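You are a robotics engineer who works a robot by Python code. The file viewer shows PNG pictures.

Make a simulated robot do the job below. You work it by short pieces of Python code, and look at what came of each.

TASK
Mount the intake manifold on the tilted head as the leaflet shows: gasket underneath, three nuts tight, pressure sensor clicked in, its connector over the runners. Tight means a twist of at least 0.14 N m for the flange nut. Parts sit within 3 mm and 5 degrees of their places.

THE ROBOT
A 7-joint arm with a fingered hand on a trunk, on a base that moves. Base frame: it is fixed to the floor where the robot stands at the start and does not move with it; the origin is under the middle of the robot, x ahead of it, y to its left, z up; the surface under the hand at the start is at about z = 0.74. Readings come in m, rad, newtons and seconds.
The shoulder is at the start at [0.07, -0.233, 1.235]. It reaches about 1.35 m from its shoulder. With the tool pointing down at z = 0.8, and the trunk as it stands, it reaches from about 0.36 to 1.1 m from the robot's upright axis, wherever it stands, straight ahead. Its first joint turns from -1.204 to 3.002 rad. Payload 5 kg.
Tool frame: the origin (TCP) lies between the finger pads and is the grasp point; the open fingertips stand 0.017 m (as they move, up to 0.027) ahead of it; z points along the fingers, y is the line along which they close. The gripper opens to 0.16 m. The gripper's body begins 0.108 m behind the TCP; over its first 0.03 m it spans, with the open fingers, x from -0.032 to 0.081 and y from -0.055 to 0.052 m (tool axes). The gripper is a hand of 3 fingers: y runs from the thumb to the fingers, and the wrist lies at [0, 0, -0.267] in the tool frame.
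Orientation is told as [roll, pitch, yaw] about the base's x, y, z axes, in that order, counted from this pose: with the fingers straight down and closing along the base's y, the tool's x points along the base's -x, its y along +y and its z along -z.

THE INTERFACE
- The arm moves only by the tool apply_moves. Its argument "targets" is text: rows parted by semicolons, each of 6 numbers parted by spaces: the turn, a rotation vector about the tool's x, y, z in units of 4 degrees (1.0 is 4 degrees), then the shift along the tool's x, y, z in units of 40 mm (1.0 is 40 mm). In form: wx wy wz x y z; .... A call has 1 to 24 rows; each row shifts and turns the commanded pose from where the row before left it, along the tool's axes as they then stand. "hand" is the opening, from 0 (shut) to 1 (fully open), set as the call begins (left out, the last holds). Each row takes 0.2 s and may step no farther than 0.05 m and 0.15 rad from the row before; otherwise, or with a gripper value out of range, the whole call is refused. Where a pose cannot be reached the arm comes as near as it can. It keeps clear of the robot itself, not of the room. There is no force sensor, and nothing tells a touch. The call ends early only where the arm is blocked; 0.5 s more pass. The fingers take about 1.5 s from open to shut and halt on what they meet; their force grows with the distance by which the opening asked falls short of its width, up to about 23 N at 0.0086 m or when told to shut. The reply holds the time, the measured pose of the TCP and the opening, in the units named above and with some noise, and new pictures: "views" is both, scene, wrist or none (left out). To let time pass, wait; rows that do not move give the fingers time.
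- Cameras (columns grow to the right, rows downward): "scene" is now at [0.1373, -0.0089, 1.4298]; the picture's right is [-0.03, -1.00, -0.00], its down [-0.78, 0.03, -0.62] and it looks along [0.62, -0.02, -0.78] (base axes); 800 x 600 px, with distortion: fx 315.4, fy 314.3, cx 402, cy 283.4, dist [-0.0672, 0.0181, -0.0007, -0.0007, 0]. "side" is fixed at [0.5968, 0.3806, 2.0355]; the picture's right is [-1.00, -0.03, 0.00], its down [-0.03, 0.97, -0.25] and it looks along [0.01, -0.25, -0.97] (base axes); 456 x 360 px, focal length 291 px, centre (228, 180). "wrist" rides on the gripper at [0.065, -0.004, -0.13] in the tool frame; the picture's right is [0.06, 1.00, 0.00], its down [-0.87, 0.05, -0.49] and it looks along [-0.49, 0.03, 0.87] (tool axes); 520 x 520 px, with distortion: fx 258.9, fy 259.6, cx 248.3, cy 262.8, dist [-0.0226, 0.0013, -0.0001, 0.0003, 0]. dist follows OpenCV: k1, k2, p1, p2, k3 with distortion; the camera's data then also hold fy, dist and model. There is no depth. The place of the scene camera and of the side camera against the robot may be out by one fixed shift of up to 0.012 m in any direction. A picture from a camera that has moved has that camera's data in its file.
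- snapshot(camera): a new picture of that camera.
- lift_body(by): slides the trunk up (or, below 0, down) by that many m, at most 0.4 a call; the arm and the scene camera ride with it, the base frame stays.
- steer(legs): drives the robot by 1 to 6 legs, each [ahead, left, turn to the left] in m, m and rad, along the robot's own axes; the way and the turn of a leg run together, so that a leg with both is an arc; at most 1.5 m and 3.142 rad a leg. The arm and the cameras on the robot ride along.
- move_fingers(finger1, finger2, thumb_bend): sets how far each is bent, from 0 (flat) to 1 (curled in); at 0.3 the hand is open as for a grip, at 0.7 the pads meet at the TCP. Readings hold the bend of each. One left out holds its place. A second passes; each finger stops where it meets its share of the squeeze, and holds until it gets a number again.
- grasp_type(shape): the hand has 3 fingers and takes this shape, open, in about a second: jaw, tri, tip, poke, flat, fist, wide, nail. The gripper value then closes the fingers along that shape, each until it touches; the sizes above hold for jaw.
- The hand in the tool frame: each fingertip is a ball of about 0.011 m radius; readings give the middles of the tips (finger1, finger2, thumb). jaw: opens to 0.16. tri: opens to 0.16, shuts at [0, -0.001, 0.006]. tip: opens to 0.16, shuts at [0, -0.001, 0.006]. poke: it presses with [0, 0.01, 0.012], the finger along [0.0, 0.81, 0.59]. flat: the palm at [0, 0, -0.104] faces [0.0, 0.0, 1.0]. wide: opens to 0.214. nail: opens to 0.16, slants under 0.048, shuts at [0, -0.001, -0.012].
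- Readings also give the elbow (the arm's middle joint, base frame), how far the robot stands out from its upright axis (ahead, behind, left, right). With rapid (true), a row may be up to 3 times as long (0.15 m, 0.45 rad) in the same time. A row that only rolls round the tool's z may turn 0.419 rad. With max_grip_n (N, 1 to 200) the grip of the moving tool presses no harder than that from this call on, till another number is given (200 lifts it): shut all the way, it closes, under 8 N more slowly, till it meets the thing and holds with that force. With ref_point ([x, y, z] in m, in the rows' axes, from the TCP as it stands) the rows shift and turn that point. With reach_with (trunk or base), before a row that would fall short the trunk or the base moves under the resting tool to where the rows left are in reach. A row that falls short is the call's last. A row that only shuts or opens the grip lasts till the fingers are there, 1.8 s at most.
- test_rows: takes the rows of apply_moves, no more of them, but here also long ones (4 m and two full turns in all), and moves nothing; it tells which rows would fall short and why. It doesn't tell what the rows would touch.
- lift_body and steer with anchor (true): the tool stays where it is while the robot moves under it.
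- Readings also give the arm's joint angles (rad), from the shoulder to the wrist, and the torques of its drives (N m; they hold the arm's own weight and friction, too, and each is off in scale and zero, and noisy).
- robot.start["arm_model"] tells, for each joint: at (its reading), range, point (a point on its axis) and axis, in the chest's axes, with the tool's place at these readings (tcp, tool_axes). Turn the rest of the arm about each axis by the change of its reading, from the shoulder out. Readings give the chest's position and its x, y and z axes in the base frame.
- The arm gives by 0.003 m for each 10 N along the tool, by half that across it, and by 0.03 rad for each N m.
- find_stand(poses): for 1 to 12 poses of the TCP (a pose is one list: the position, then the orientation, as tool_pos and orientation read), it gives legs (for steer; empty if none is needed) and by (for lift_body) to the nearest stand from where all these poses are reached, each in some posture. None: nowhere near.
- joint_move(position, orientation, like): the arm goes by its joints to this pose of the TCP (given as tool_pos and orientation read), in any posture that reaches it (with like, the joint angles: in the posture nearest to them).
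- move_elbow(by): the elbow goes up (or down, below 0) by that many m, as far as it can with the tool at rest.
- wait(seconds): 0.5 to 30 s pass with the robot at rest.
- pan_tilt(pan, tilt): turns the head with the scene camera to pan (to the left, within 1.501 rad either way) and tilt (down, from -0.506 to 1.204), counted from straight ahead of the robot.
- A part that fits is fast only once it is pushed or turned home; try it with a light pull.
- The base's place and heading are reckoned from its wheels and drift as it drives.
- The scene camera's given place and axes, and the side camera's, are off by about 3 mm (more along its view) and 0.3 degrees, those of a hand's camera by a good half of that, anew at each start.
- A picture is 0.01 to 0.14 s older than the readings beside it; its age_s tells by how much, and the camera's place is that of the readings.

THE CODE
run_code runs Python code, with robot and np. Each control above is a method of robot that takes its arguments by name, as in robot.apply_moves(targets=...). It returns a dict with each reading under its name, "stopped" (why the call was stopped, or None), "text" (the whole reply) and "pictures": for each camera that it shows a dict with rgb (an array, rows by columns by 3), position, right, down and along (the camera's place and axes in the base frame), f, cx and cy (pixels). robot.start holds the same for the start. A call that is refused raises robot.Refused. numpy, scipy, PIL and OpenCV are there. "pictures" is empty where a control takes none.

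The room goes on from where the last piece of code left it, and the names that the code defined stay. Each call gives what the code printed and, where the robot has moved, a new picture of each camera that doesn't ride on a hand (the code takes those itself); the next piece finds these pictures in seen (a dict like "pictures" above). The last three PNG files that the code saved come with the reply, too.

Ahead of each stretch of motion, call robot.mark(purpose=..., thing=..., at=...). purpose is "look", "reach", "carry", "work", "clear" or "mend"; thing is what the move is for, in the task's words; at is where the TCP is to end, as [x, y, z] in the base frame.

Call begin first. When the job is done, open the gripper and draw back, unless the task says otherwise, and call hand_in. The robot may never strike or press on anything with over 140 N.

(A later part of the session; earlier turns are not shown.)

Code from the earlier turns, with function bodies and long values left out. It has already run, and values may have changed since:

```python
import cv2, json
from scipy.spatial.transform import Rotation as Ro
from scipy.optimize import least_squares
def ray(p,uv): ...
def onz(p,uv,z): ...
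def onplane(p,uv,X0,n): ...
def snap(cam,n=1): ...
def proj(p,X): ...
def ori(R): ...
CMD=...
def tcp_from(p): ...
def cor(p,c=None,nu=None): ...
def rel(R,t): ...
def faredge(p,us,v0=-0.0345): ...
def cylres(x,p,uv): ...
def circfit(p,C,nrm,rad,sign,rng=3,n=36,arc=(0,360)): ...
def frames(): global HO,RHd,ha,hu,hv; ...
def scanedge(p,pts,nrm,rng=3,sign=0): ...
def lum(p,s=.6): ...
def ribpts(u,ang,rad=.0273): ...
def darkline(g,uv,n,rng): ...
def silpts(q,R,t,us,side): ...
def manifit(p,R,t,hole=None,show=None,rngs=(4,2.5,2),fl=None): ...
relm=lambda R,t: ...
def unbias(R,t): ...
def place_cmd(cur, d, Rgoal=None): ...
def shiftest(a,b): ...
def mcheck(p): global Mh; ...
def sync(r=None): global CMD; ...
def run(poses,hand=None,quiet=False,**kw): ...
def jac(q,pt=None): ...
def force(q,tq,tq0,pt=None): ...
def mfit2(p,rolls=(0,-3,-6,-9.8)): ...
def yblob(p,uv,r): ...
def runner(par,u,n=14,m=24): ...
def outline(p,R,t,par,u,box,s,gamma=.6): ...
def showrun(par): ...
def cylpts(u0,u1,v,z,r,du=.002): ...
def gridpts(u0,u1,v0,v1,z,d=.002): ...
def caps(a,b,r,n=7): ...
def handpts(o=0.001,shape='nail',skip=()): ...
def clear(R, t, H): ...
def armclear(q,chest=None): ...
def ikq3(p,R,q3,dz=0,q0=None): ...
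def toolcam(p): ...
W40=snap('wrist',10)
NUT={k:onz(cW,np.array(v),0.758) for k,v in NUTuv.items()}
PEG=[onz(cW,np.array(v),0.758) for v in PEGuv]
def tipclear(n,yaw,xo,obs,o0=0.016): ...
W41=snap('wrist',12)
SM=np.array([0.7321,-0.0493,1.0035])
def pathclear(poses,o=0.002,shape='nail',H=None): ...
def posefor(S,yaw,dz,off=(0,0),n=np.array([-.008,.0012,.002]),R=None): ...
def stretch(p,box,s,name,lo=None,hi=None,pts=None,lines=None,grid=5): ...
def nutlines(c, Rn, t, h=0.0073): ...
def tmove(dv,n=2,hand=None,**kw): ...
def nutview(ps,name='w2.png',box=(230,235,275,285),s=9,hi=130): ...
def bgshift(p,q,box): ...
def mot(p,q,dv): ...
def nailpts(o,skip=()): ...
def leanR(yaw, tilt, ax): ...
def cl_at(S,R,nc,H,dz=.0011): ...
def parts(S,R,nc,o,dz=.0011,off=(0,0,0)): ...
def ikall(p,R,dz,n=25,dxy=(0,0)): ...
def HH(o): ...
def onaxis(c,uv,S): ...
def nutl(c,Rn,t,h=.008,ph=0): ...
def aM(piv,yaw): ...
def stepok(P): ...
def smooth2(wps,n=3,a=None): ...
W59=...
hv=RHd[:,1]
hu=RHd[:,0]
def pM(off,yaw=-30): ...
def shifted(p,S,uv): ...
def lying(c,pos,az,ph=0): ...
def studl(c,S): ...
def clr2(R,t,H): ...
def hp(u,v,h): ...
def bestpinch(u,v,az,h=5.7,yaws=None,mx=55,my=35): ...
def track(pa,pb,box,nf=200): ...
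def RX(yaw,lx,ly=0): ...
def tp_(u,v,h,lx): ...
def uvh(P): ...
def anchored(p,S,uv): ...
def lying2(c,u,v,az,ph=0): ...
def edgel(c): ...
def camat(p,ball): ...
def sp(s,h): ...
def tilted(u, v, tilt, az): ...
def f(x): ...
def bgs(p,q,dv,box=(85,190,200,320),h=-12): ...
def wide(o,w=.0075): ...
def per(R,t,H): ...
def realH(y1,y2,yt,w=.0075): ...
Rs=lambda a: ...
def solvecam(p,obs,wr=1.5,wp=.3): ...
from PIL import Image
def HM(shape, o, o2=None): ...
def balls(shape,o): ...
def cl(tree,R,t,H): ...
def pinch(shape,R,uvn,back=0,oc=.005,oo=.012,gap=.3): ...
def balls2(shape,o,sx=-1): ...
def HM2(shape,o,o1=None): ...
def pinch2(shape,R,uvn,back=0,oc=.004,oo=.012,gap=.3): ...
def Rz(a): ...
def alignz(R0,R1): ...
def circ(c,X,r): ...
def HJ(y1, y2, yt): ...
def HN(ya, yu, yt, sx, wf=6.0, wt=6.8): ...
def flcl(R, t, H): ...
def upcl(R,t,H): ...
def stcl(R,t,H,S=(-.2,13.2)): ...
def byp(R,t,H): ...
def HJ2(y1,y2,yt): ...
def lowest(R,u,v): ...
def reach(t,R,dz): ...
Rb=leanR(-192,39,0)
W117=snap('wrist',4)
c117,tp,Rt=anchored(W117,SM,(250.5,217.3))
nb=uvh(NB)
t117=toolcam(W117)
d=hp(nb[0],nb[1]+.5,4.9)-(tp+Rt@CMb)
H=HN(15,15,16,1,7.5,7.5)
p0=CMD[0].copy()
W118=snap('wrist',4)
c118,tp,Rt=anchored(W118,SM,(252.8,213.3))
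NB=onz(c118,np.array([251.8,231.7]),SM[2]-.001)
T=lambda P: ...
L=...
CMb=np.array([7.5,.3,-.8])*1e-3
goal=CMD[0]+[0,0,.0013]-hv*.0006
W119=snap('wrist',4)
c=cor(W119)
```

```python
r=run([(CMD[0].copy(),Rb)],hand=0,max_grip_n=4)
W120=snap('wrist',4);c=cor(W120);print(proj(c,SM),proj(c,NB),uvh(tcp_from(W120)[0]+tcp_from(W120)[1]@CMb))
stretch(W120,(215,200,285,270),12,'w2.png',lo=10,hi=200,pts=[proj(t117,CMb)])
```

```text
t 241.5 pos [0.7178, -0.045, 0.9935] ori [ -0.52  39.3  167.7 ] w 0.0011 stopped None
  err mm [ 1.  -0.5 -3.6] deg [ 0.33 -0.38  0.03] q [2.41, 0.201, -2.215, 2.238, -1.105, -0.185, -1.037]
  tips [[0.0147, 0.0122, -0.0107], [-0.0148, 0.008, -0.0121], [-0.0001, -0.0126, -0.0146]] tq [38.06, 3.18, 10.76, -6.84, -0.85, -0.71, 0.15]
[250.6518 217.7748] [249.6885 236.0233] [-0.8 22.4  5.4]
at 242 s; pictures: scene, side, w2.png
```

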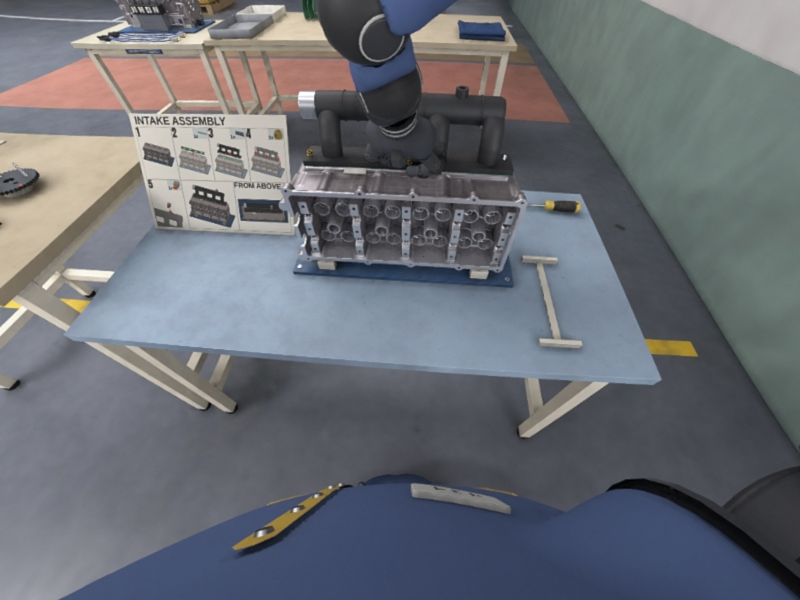

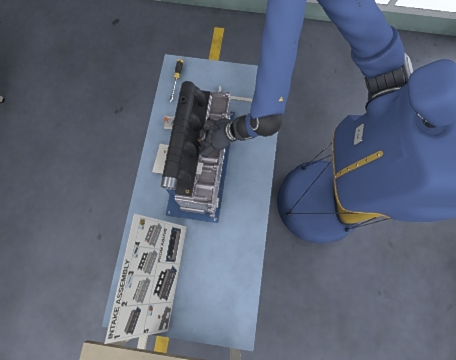

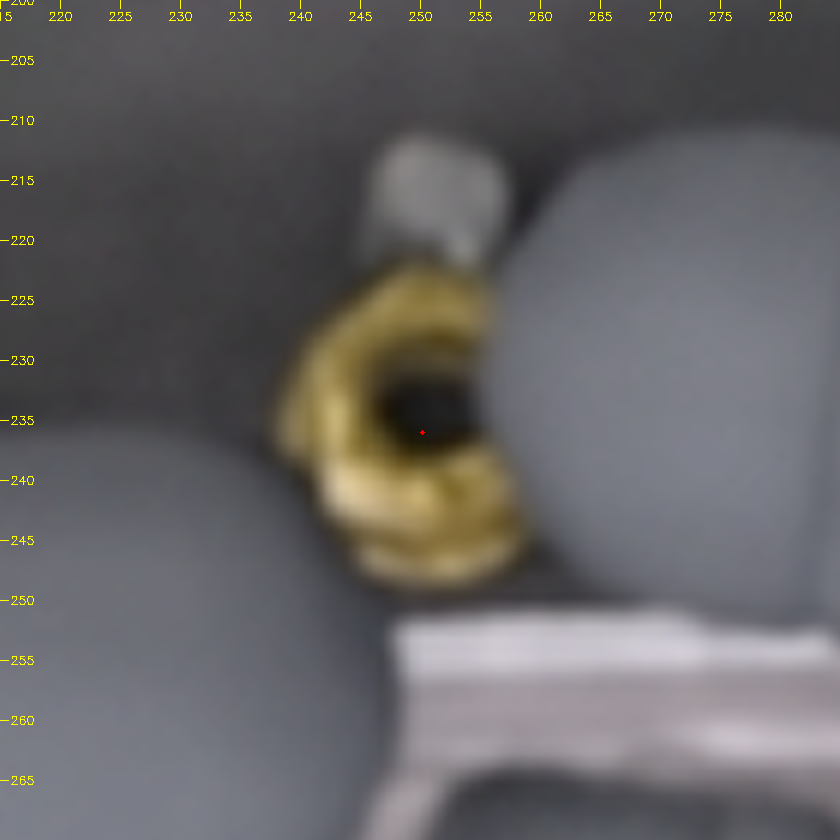

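```python
p0=CMD[0].copy()
robot.mark(purpose='carry',thing='nut for the middle stud',at=(p0+[0,0,.0105]).tolist())
r=run([(p0+[0,0,z*1e-3]+hv*.0003,Rb) for z in(2.5,7,10.5)])
W121=snap('wrist',4);c=cor(W121);print(proj(c,SM),uvh(tcp_from(W121)[0]+tcp_from(W121)[1]@CMb))
print(bgshift(W120,W121,(240,225,254,249)))
Image.fromarray(np.hstack([stretch(p,(228,205,272,255),18,None,lo=10,hi=200) for p in(W120,W121)])).save('w2.png')
```

```text
t 242.6 pos [0.7174, -0.0457, 1.005] ori [ -0.29  39.3  167.7 ] w 0.0002 stopped None
  err mm [ 0.9 -1.2 -2.6] deg [ 0.15 -0.34 -0.11] q [2.423, 0.211, -2.206, 2.236, -1.11, -0.169, -1.047]
  tips [[0.0147, 0.0122, -0.0107], [-0.0148, 0.008, -0.0121], [0.0002, -0.0124, -0.0142]] tq [38.05, 3.0, 11.29, -6.91, -1.06, -0.82, 0.11]
[250.326  225.9289] [-1.  20.9 15. ]
Traceback (most recent call last):
  File "code217", line 5, in <module>
    print(bgshift(W120,W121,(240,225,254,249)))
          ~~~~~~~^^^^^^^^^^^^^^^^^^^^^^^^^^^^^
  File "code98", line 10, in bgshift
    cc,M=cv2.findTransformECC(g(p)[y0:y1,x0:x1],g(q),M,cv2.MOTION_TRANSLATION,(3,100,1e-6),None,3)
         ~~~~~~~~~~~~~~~~~~~~^^^^^^^^^^^^^^^^^^^^^^^^^^^^^^^^^^^^^^^^^^^^^^^^^^^^^^^^^^^^^^^^^^^^^
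cv2.error: OpenCV(4.12.0) /io/opencv/modules/video/src/ecc.cpp:589: error: (-7:Iterations do not converge) The algorithm stopped before its convergence. The correlation is going to be minimized. Images may be uncorrelated or non-overlapped in function 'findTransformECC'
at 243 s; pictures: scene, side
```

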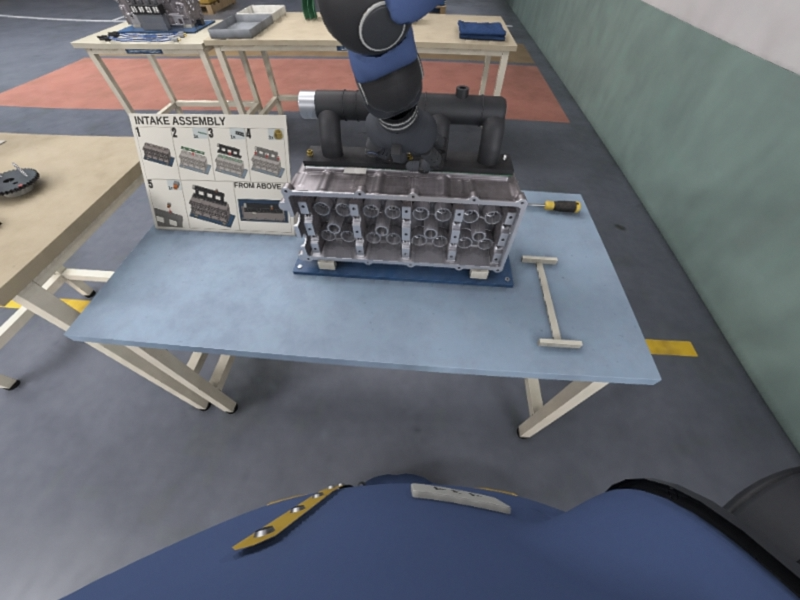

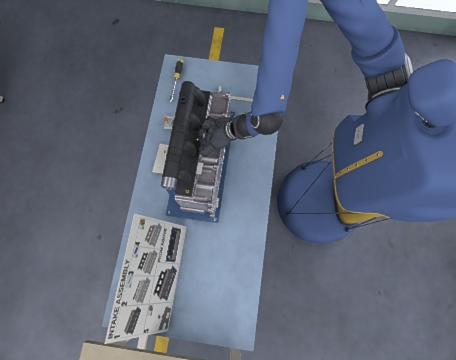

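```python
Image.fromarray(np.hstack([stretch(p,(228,205,272,255),18,None,lo=10,hi=200) for p in(W120,W121)])).save('w2.png')
```

```text
at 243 s; pictures: w2.png
```

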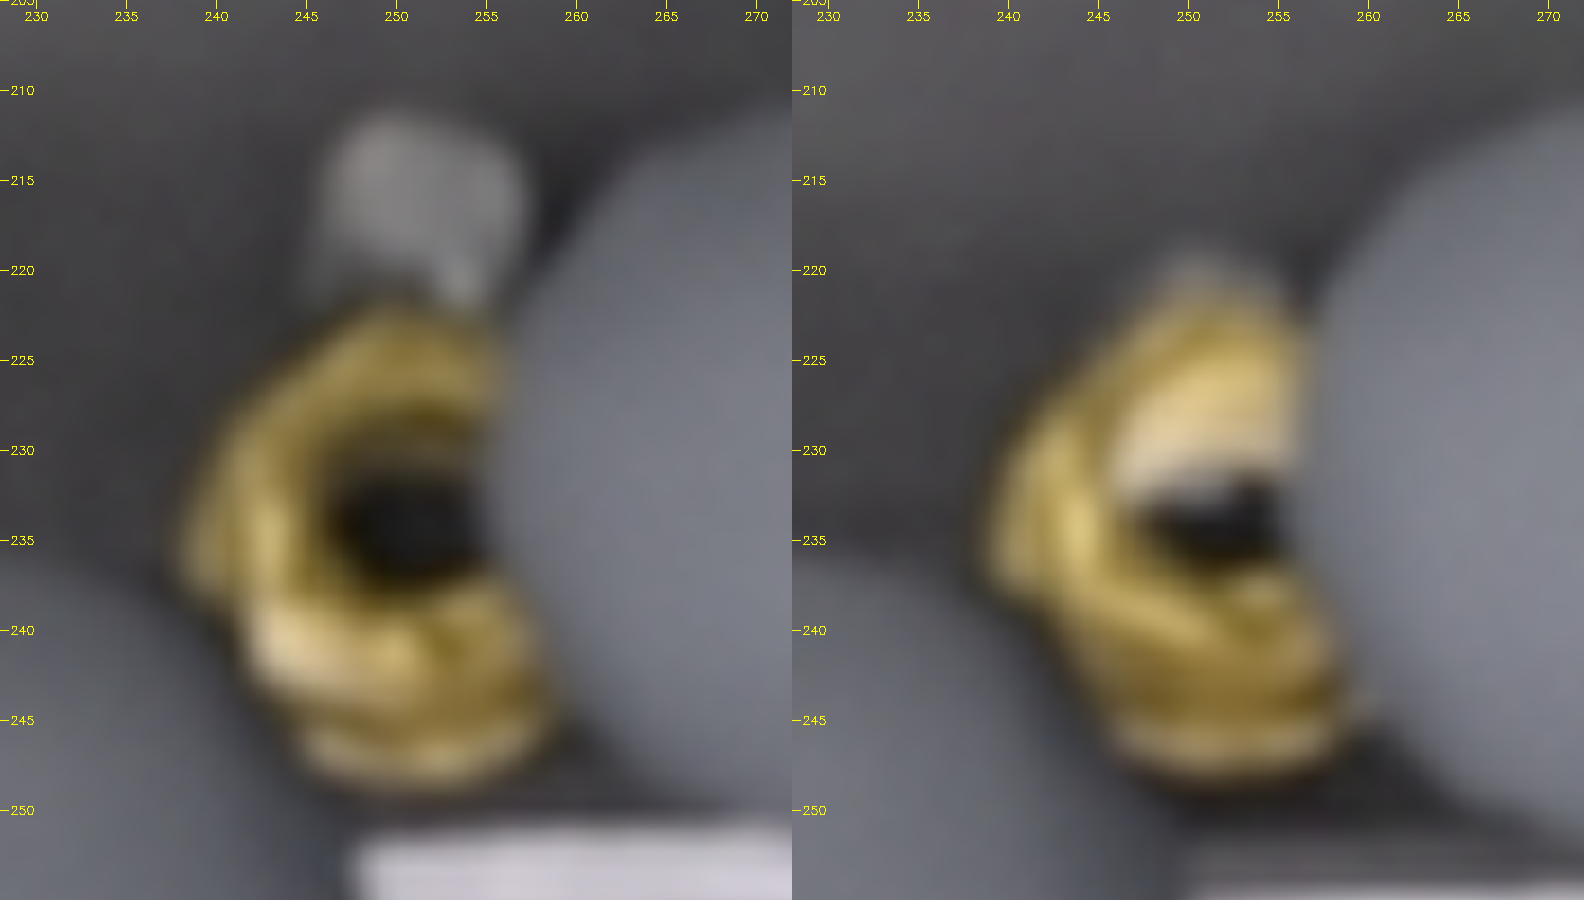

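```python
from scipy.ndimage import gaussian_filter,map_coordinates
def grey(p): return gaussian_filter(p['rgb'].astype(float).mean(2),.6)
def edgepos(g,uv,n,rng=4):
    s=np.arange(-rng,rng+.01,.1);Q=uv[None]+s[:,None]*n[None]
    pr=np.gradient(map_coordinates(g,[Q[:,1],Q[:,0]],order=3));i=pr.argmax()
    w=np.maximum(pr-.5*pr[i],0)*(np.abs(s-s[i])<2);return (w@s)/max(w.sum(),1e-9),pr[i]*10
def mkedges(p,c,specs):
    g=grey(p);gy,gx=np.gradient(g);E=[]
    for (x0,y0,x1,y1),axis,sign,X0,nrm in specs:
        for k in (range(x0,x1,3) if axis=='row' else range(y0,y1,3)):
            if axis=='row': j=(sign*gy[y0:y1,k]).argmax()+y0;uv=np.array([k,j],float)
            else: j=(sign*gx[k,x0:x1]).argmax()+x0;uv=np.array([j,k],float)
            n=np.array([gx[int(uv[1]),int(uv[0])],gy[int(uv[1]),int(uv[0])]]);n/=np.linalg.norm(n)
            s,a=edgepos(g,uv,n,2);uv=uv+s*n
            if a>6: E.append((onplane(c,uv,X0,nrm),n,uv))
    return E
def trackcam(p,E,c0=None,verbose=True):
    g=grey(p);c0=c0 or cor(p);X=np.array([e[0] for e in E]).reshape(-1,3);N=np.array([e[1] for e in E])
    def mk(x):
        c=dict(c0);c['position']=c0['position']+x[:3]*1e-3
        R2=np.array([c0['right'],c0['down'],c0['along']])@Ro.from_rotvec(np.radians(x[3:])).as_matrix().T
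        c['right'],c['down'],c['along']=R2;return c
    x=np.zeros(6)
    for rng in(6,3,2):
        U=proj(mk(x),X);M=np.array([edgepos(g,u,n,rng) for u,n in zip(U,N)]);ok=M[:,1]>5;Q=U+M[:,:1]*N
        s=least_squares(lambda x:np.r_[(((proj(mk(x),X)-Q)*N).sum(1)/.25)[ok],x[:3]/1.,x[3:]/.1],x,loss='soft_l1');x=s.x
    if verbose: print('track',x.round(2),'n',ok.sum(),'rms',np.sqrt(np.median((s.fun[:-6]*.25)**2)).round(2))
    return mk(x)
c120,tp120,Rt120=anchored(W120,SM,(251.4,215.9))
Z=np.array([0,0,1.])
specs=[((182,138,324,158),'row',-1,hp(0,0,-.4),Z),
       ((165,95,190,143),'col',1,hp(0,-8,0),hv),((318,95,345,140),'col',-1,hp(0,-8,0),hv),
       ((190,65,320,95),'row',1,hp(0,-15,0),hv),
       ((250,246,268,255),'row',1,hp(0,0,-12.5),Z),((2,250,28,275),'row',1,hp(0,0,-12.5),Z),((485,230,515,252),'row',1,hp(0,0,-12.5),Z)]
EM=mkedges(W120,c120,specs);print(len(EM))
stretch(W120,(0,40,520,300),3,'w.png',lo=10,hi=230,pts=[e[2] for e in EM],grid=20)
for nm,p in(('117',W117),('118',W118),('119',W119),('120',W120),('121',W121)):
    c=trackcam(p,EM);print(nm,proj(c,SM).round(1),uvh(c['position']))
```

```text
148
track [ 0.68 -0.25 -1.44  0.01 -0.34 -0.22] n 148 rms 0.13
117 [250.2 218.9] [ -8.4  63.5 149.8]
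track [ 0.49  1.41  0.82  0.04  0.11 -0.11] n 148 rms 0.09
118 [252.2 214.1] [ -8.7  61.8 140.9]
track [-1.18  0.68 -0.19  0.02 -0.02  0.02] n 148 rms 0.06
119 [252.7 215.7] [ -9.1  61.8 141.9]
track [-0.97  0.55 -0.    0.01  0.    0.  ] n 148 rms 0.0
120 [251.4 215.9] [ -8.5  61.5 141.8]
track [-3.28  0.37 -1.04 -0.03 -0.49  0.02] n 148 rms 0.1
121 [250.3 222.1] [ -8.3  62.1 150.3]
at 243 s; pictures: w.png
```

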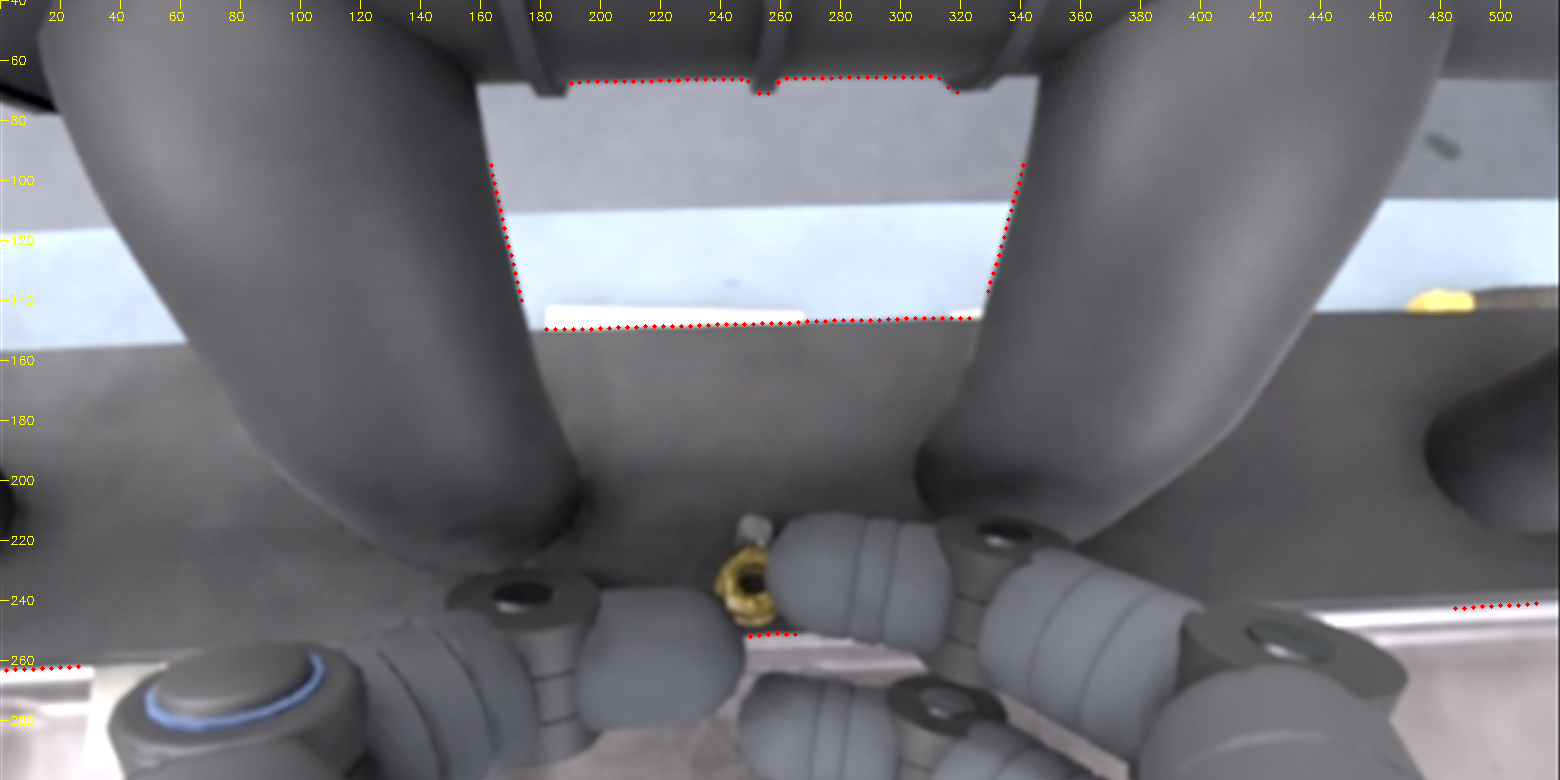

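```python
def handfrom(c):
    tcam=toolcam(W120);A=np.array([tcam['right'],tcam['down'],tcam['along']]);B=np.array([c['right'],c['down'],c['along']])
    R=B.T@A;return c['position']-R@tcam['position'],R
tpa,Ra=handfrom(c120)
n0=Ra.T@(onz(c120,np.array([250.5,236.9]),SM[2]-.009)-tpa);print('nut bottom in tool',n0*1e3)
tcam=toolcam(W120)
def inhand_at(uv,n=n0):
    d=ray(tcam,np.array(uv,float)).ravel();return tcam['position']+d*np.linalg.norm(n-tcam['position'])/np.linalg.norm(d)
n1=inhand_at((251.3,236.4))
c121=trackcam(W121,EM);tp,Rt=handfrom(c121)
Nw=tp+Rt@n1;print(uvh(Nw),uvh(SM))
# height by dead reckoning: nut bottom 1.2 mm over the tip; lateral from the pixels at those heights
Nw=onz(c121,np.array([251.3,236.4]),SM[2]+.001)
d=SM-Nw;d[2]=0;print(d*1e3)
H=HN(12.2,8,12.5,1,7.5,7.5)
tg=SM+[0,0,.001]-Rb@n1
print('clear at hover',byp(Rb,tg,H),flcl(Rb,tg,H),'3 mm lower',byp(Rb,tg-[0,0,.003],H),flcl(Rb,tg-[0,0,.003],H))
```

```text
nut bottom in tool [4.6859 0.6918 4.4288]
track [-3.28  0.37 -1.04 -0.03 -0.49  0.02] n 148 rms 0.1
[-0.1 21.7  8.5] [-0.2 13.2  8.6]
[ 8.7158 -0.9094  0.    ]
clear at hover {3: 3.0, 4: 2.8, 6: 23.9} (3.5, 1) 3 mm lower {3: 2.5, 4: 2.5, 6: 23.8} (1.1, 1)
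at 243 s; pictures: none, as the robot has not moved
```

```python
p0=CMD[0].copy()
robot.mark(purpose='carry',thing='nut for the middle stud',at=(p0+d+[0,0,.0012]).tolist())
r=run([(p0+d*a+[0,0,z*1e-3],Rb) for a,z in((.15,1.2),(.65,1.3),(1,1.2))])
W122=snap('wrist',4);c122=trackcam(W122,EM);print(proj(c122,SM),uvh(c122['position']),proj(cor(W122),SM))
tp,Rt=handfrom(c122);print(uvh(tp+Rt@n1))
Image.fromarray(np.hstack([stretch(p,(228,210,272,255),18,None,lo=10,hi=200,pts=[proj(c,SM)]) for p,c in((W121,c121),(W122,c122))])).save('w2.png')
stretch(W122,(100,130,400,300),5,'w.png',lo=10,hi=160,grid=10)
```

```text
t 243.6 pos [0.7262, -0.0475, 1.0071] ori [ -0.29  39.3  167.7 ] w 0.0002 stopped None
  err mm [ 1.  -2.1 -1.7] deg [ 0.15 -0.34 -0.11] q [2.419, 0.215, -2.21, 2.22, -1.108, -0.166, -1.065]
  tips [[0.0147, 0.0122, -0.0107], [-0.0148, 0.008, -0.0121], [0.0002, -0.0124, -0.0142]] tq [37.43, 3.38, 11.14, -7.79, -0.95, -0.92, 0.03]
track [-2.89  0.14 -1.34 -0.09 -0.83 -0.06] n 146 rms 0.12
[251.0513 235.3216] [ -8.4  55.5 151.6] [251.4328 237.0108]
[-0.2 14.3 10.1]
at 244 s; pictures: scene, side, w2.png, w.png
```

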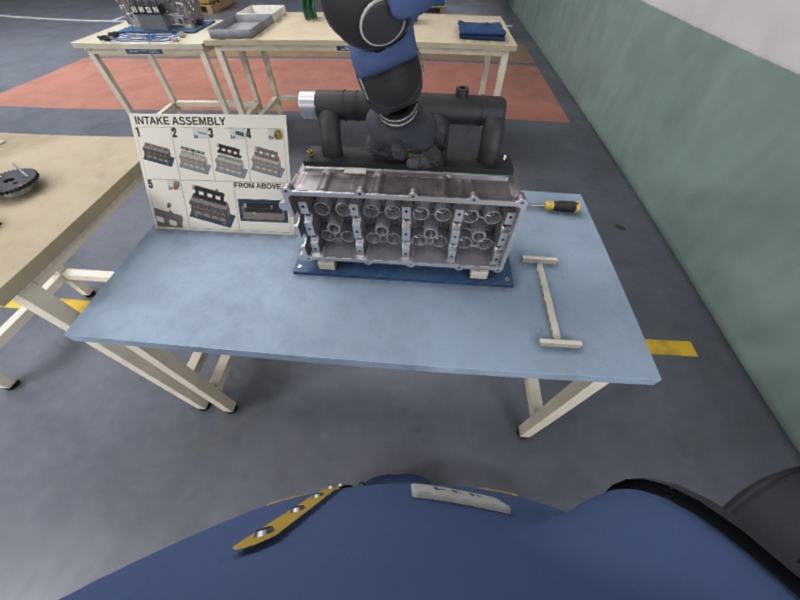

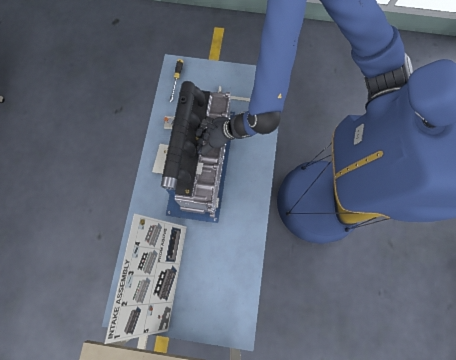

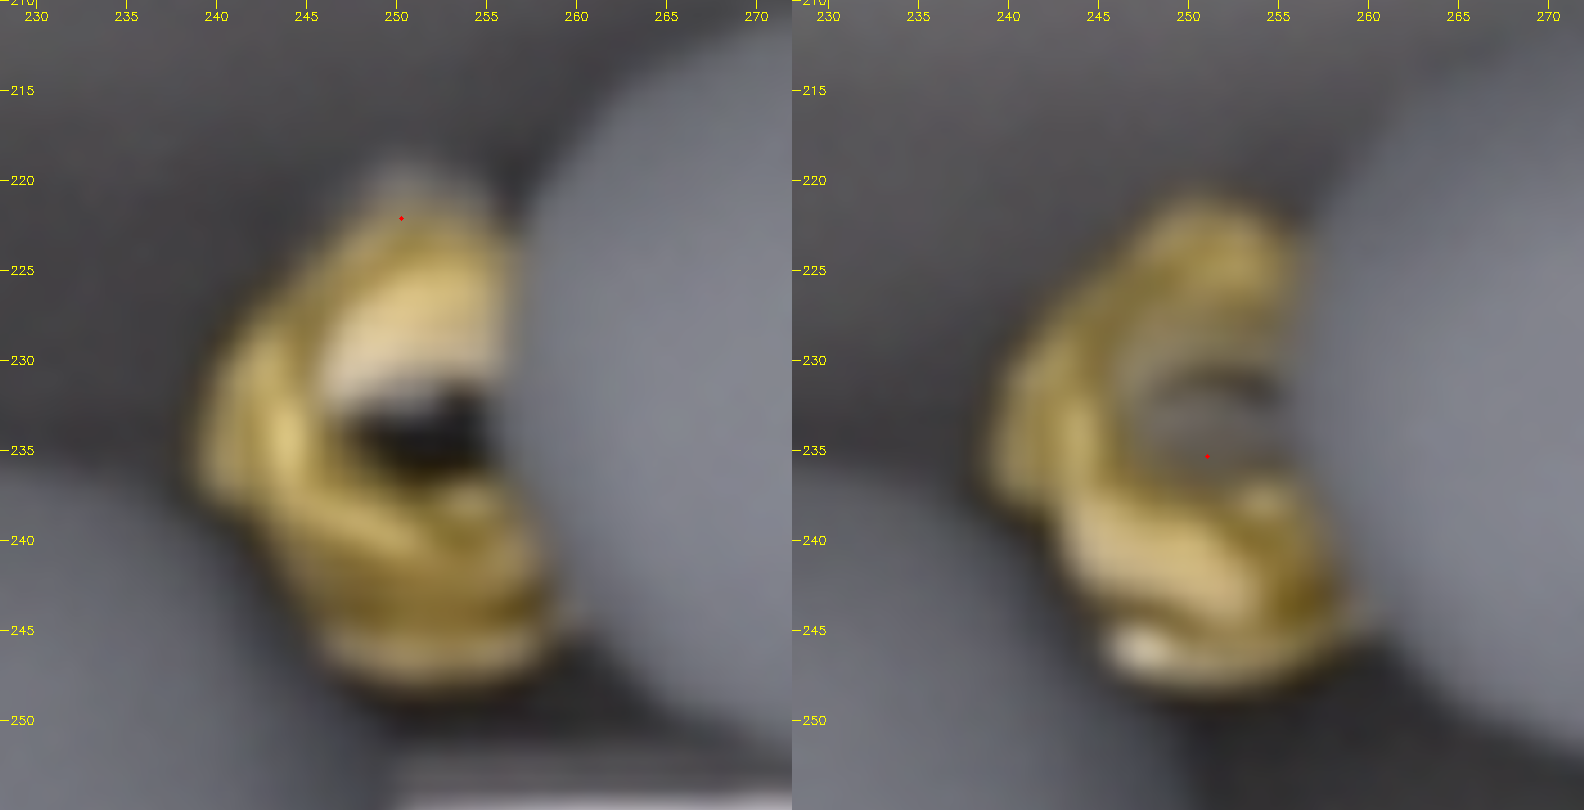

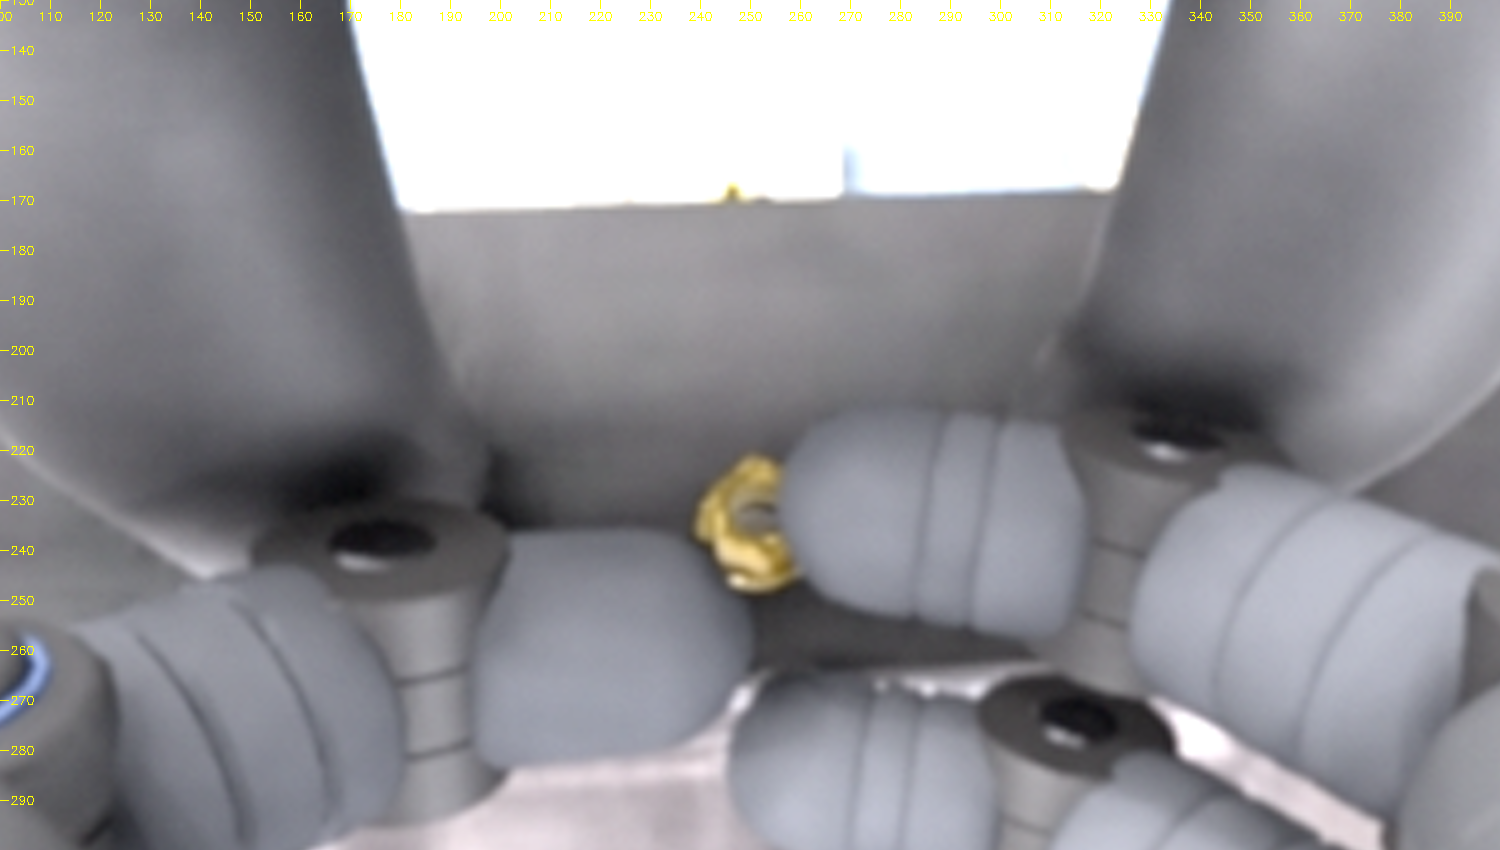

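```python
p0=CMD[0].copy();dd=-hv*.0003-hu*.0002
r=run([(p0+dd+[0,0,z*1e-3],Rb) for z in(-1.6,-3.0)])
W123=snap('wrist',4);c123=trackcam(W123,EM);print(proj(c123,SM),uvh(c123['position']),proj(cor(W123),SM))
tp,Rt=handfrom(c123);print(uvh(tp+Rt@n1))
Image.fromarray(np.hstack([stretch(p,(228,210,272,255),18,None,lo=10,hi=200,pts=[proj(c,SM)]) for p,c in((W122,c122),(W123,c123))])).save('w2.png')
```

```text
t 244.5 pos [0.7268, -0.0457, 1.0038] ori [ -0.29  39.3  167.7 ] w 0.0002 stopped None
  err mm [ 1.3 -0.5 -2. ] deg [ 0.15 -0.34 -0.11] q [2.414, 0.211, -2.211, 2.22, -1.107, -0.171, -1.063]
  tips [[0.0147, 0.0122, -0.0107], [-0.0148, 0.008, -0.0121], [0.0002, -0.0124, -0.0142]] tq [38.72, 3.88, 11.57, -7.62, -1.21, -0.89, 0.03]
track [-3.31  0.48 -0.81  0.03 -0.8  -0.06] n 146 rms 0.11
[252.0842 234.4395] [ -8.7  54.9 148.6] [251.5612 237.0229]
[-0.6 13.9  7. ]
at 244 s; pictures: scene, side, w2.png
```

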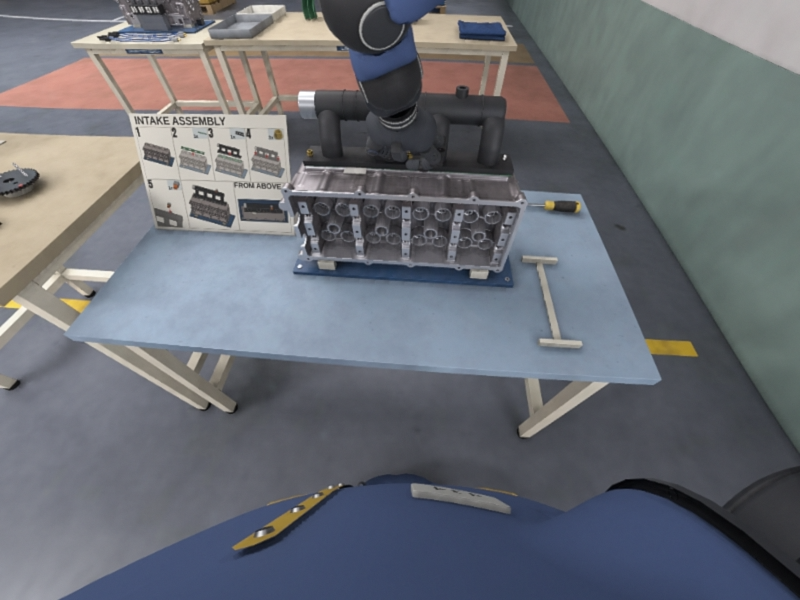

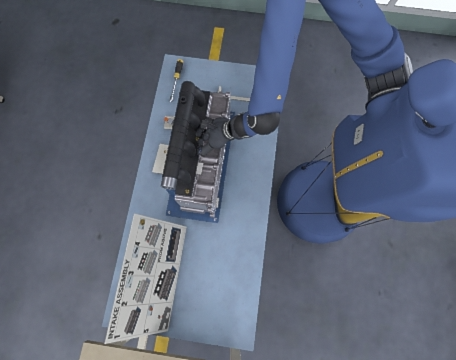

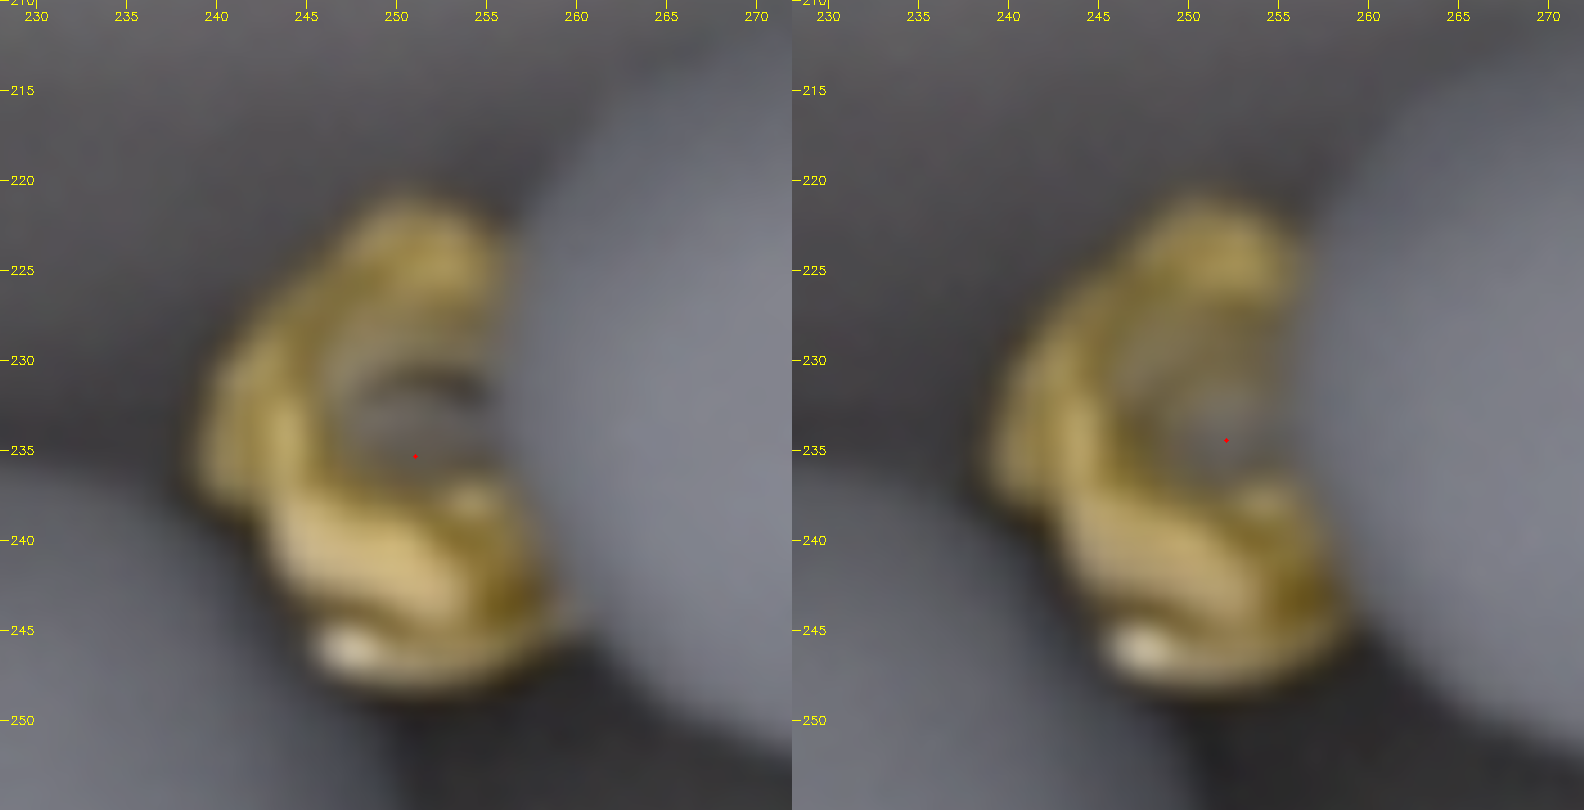

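```python
p0=CMD[0].copy()
robot.mark(purpose='work',thing='nut for the middle stud',at=(p0-[0,0,.0024]).tolist())
r=run([(p0+[0,0,z*1e-3],Rb) for z in(-1.3,-2.4)])
W124=snap('wrist',4);c124=trackcam(W124,EM);print(proj(c124,SM),uvh(c124['position']),proj(cor(W124),SM))
tp,Rt=handfrom(c124);print(uvh(tp+Rt@n1))
Image.fromarray(np.hstack([stretch(p,(228,210,272,255),18,None,lo=10,hi=200,pts=[proj(c,SM)]) for p,c in((W123,c123),(W124,c124))])).save('w2.png')
```

```text
t 245.3 pos [0.7266, -0.0454, 1.0001] ori [ -0.29  39.3  167.7 ] w 0.0001 stopped None
  err mm [ 1.1 -0.2 -3.3] deg [ 0.15 -0.34 -0.11] q [2.409, 0.211, -2.213, 2.22, -1.107, -0.176, -1.061]
  tips [[0.0147, 0.0122, -0.0107], [-0.0148, 0.008, -0.0121], [0.0002, -0.0124, -0.0142]] tq [39.42, 3.67, 11.83, -7.64, -0.76, -1.15, 0.09]
track [-3.01 -0.28  0.22 -0.02 -0.62 -0.02] n 145 rms 0.1
[252.5587 233.4248] [ -9.   54.5 146. ] [253.6935 235.6357]
[-0.8 13.6  4.3]
at 245 s; pictures: scene, side, w2.png
```

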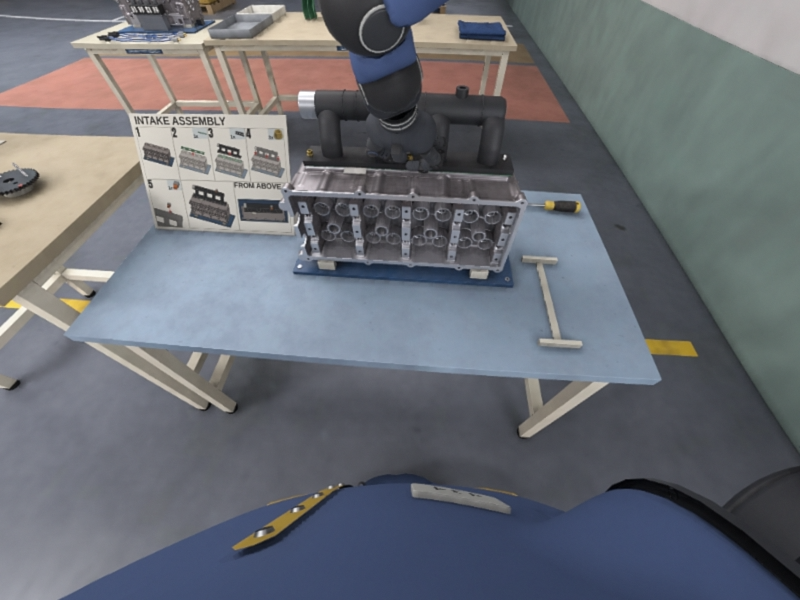

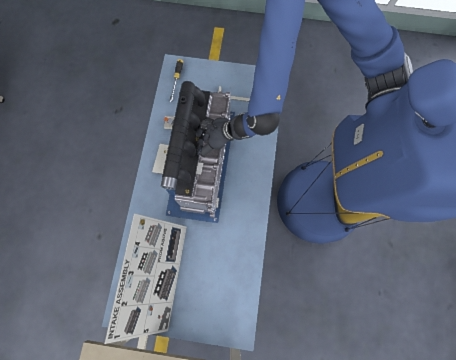

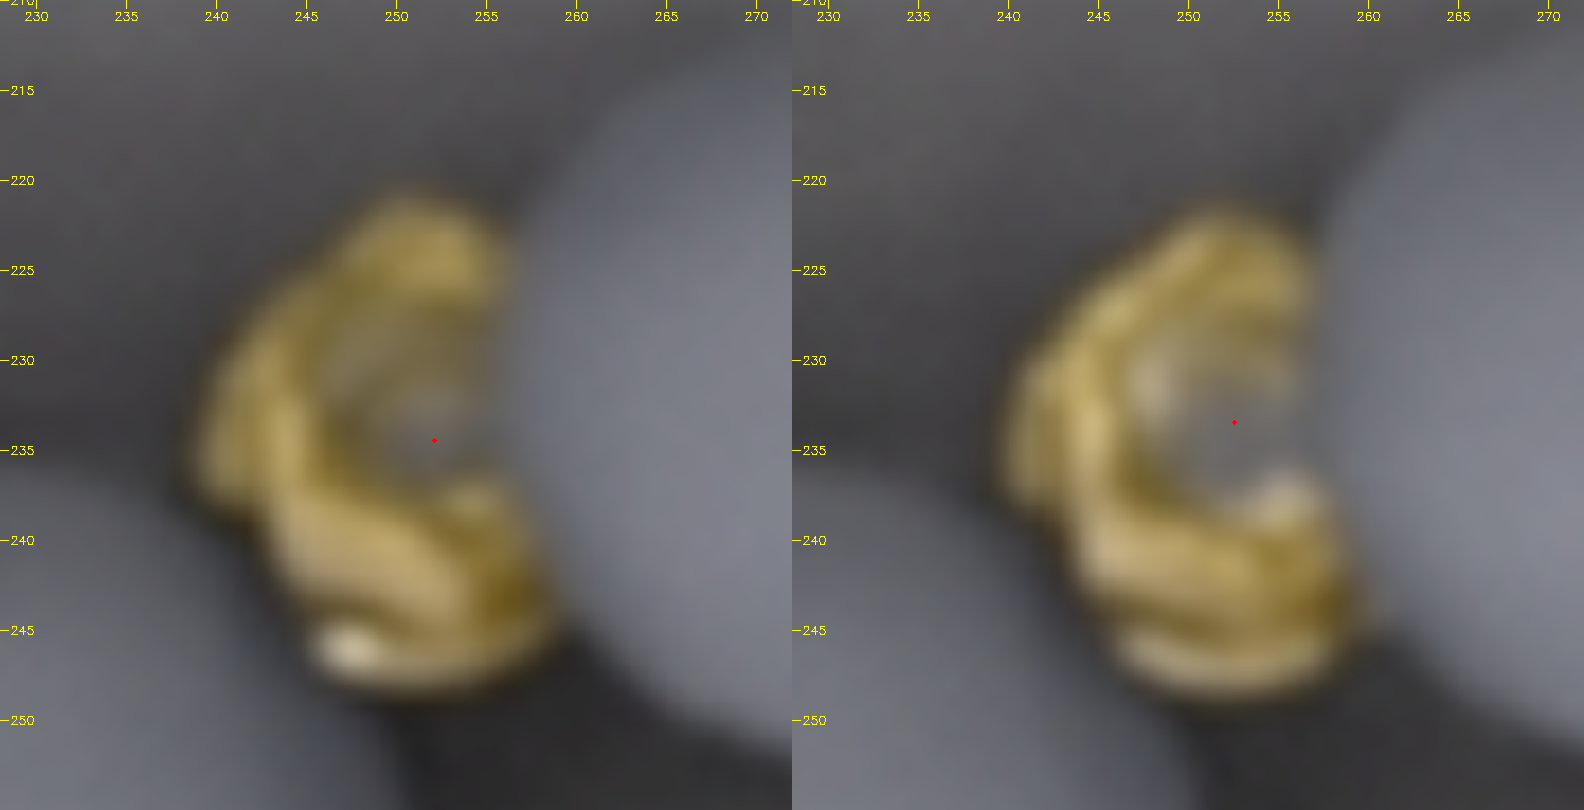

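```python
p0=CMD[0].copy()
P=[(p0,Rb)]+[(p0+hv*a*1e-3+[0,0,z*1e-3],Rb) for a,z in((1,2),(5,9),(13,22),(22,36),(28,46))]
H=HN(14,14,15.3,1,7.5,7.5);off=p0-tp
print([(upcl(R,p-off,H),flcl(R,p-off,H)) for p,R in P])
robot.mark(purpose='clear',thing='nut on the middle stud',at=P[-1][0].tolist())
r=run(P,hand=.007/.16)
W125=snap('wrist',4);c=cor(W125);uv=proj(c,SM)
stretch(W125,(int(uv[0])-20,int(uv[1])-20,int(uv[0])+20,int(uv[1])+20),20,'w2.png',lo=10,hi=200)
S125=snap('scene',4);c=cor(S125);uv=proj(c,SM)
stretch(S125,(295,135,430,180),10,'s.png',lo=10,hi=200)
print(NUT,PEG)
```

```text
[((1.4, 4), (0.2, 1)), ((2.6, 4), (2.2, 1)), ((7.3, 4), (9.9, 2)), ((17.4, 4), (24.8, 2)), ((29.6, 4), (41.3, 2)), ((38.5, 4), (52.9, 2))]
t 247.6 pos [0.699, -0.0424, 1.0478] ori [ -0.29  39.3  167.7 ] w 0.0069 stopped None
  err mm [ 1.3 -0.3 -1.6] deg [ 0.15 -0.34 -0.11] q [2.496, 0.223, -2.166, 2.257, -1.122, -0.087, -1.044]
  tips [[0.0149, 0.0137, -0.0113], [-0.0147, 0.0134, -0.011], [-0.0001, -0.0149, -0.0141]] tq [34.83, 3.6, 10.4, -8.6, -1.04, -0.7, 0.06]
{'A': array([ 0.9104, -0.0823,  0.758 ]), 'B': array([ 0.9281, -0.0243,  0.758 ]), 'C': array([0.9121, 0.0055, 0.758 ])} [array([ 0.9127, -0.093 ,  0.758 ]), array([ 0.9204, -0.0483,  0.758 ]), array([ 0.927 , -0.0048,  0.758 ])]
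at 248 s; pictures: scene, side, w2.png, s.png
```

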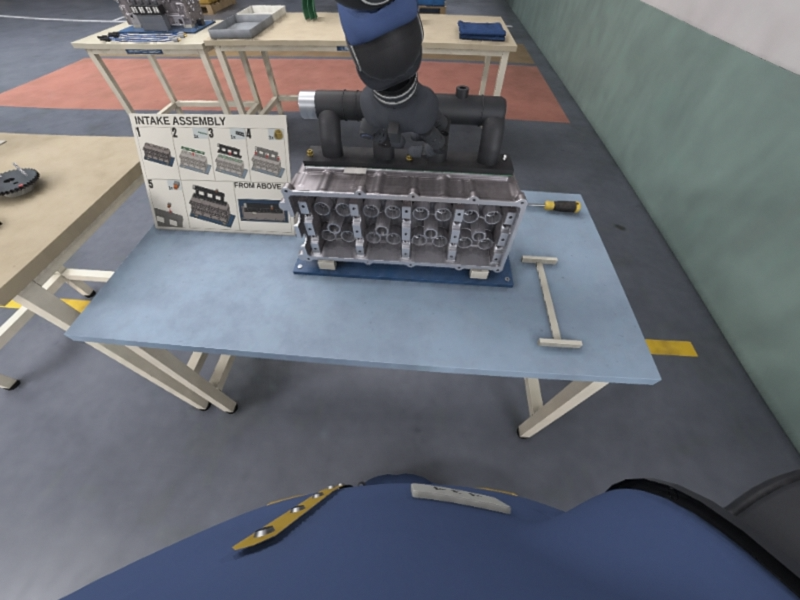

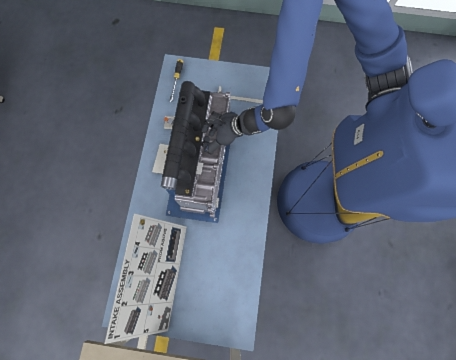

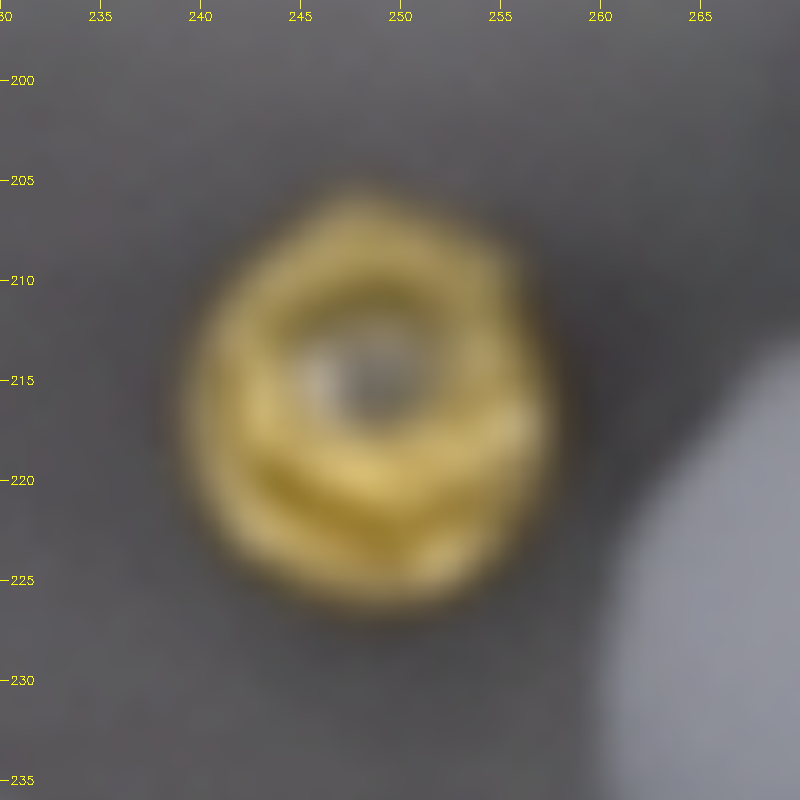

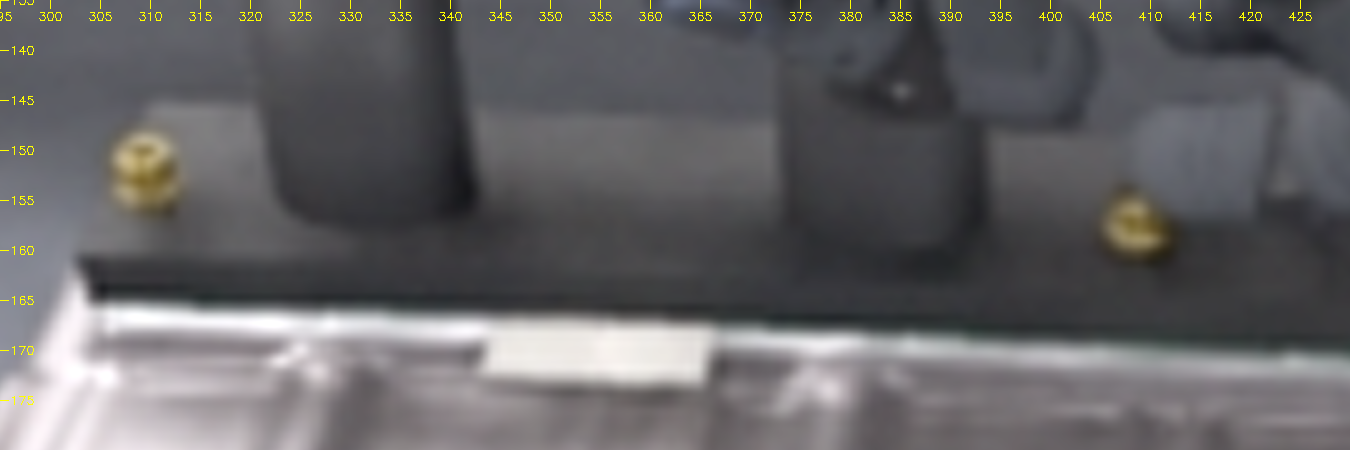

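```python
ims=[]
for nm in('W41','W42','W59'):
    p=globals()[nm];c=cor(p);uv=proj(c,NUT['A']);print(nm,uv,uvh(c['position']),np.degrees(ori(tcp_from(p)[1])).round(0))
    O=np.array([NUT['A'][0],NUT['A'][1],.760])
    # top-down rectified patch, 50 mm wide; right = -y, up = +x
    g=np.linspace(-.025,.025,500);X=O+g[::-1][:,None,None]*np.array([1,0,0])-g[None,:,None]*np.array([0,1,0])
    U=proj(c,X.reshape(-1,3)).reshape(500,500,2).astype(np.float32)
    ims.append(cv2.remap(p['rgb'],U[...,0],U[...,1],cv2.INTER_CUBIC))
Image.fromarray(np.hstack(ims)).save('w2.png')
Image.fromarray(np.hstack([W41['rgb'],W59['rgb'],W40['rgb']])).save('w.png')
```

```text
W41 [106.825  240.4856] [-60.9 -88.4 -95. ] [-0. -0.  0.]
W42 [ 97.6551 274.8358] [ -73.7  -88.9 -111.8] [  0.   0. -10.]
W59 [153.136  263.1699] [ -71.6 -112.4  -96.5] [ -0.  -0. -30.]
at 248 s; pictures: w2.png, w.png
```

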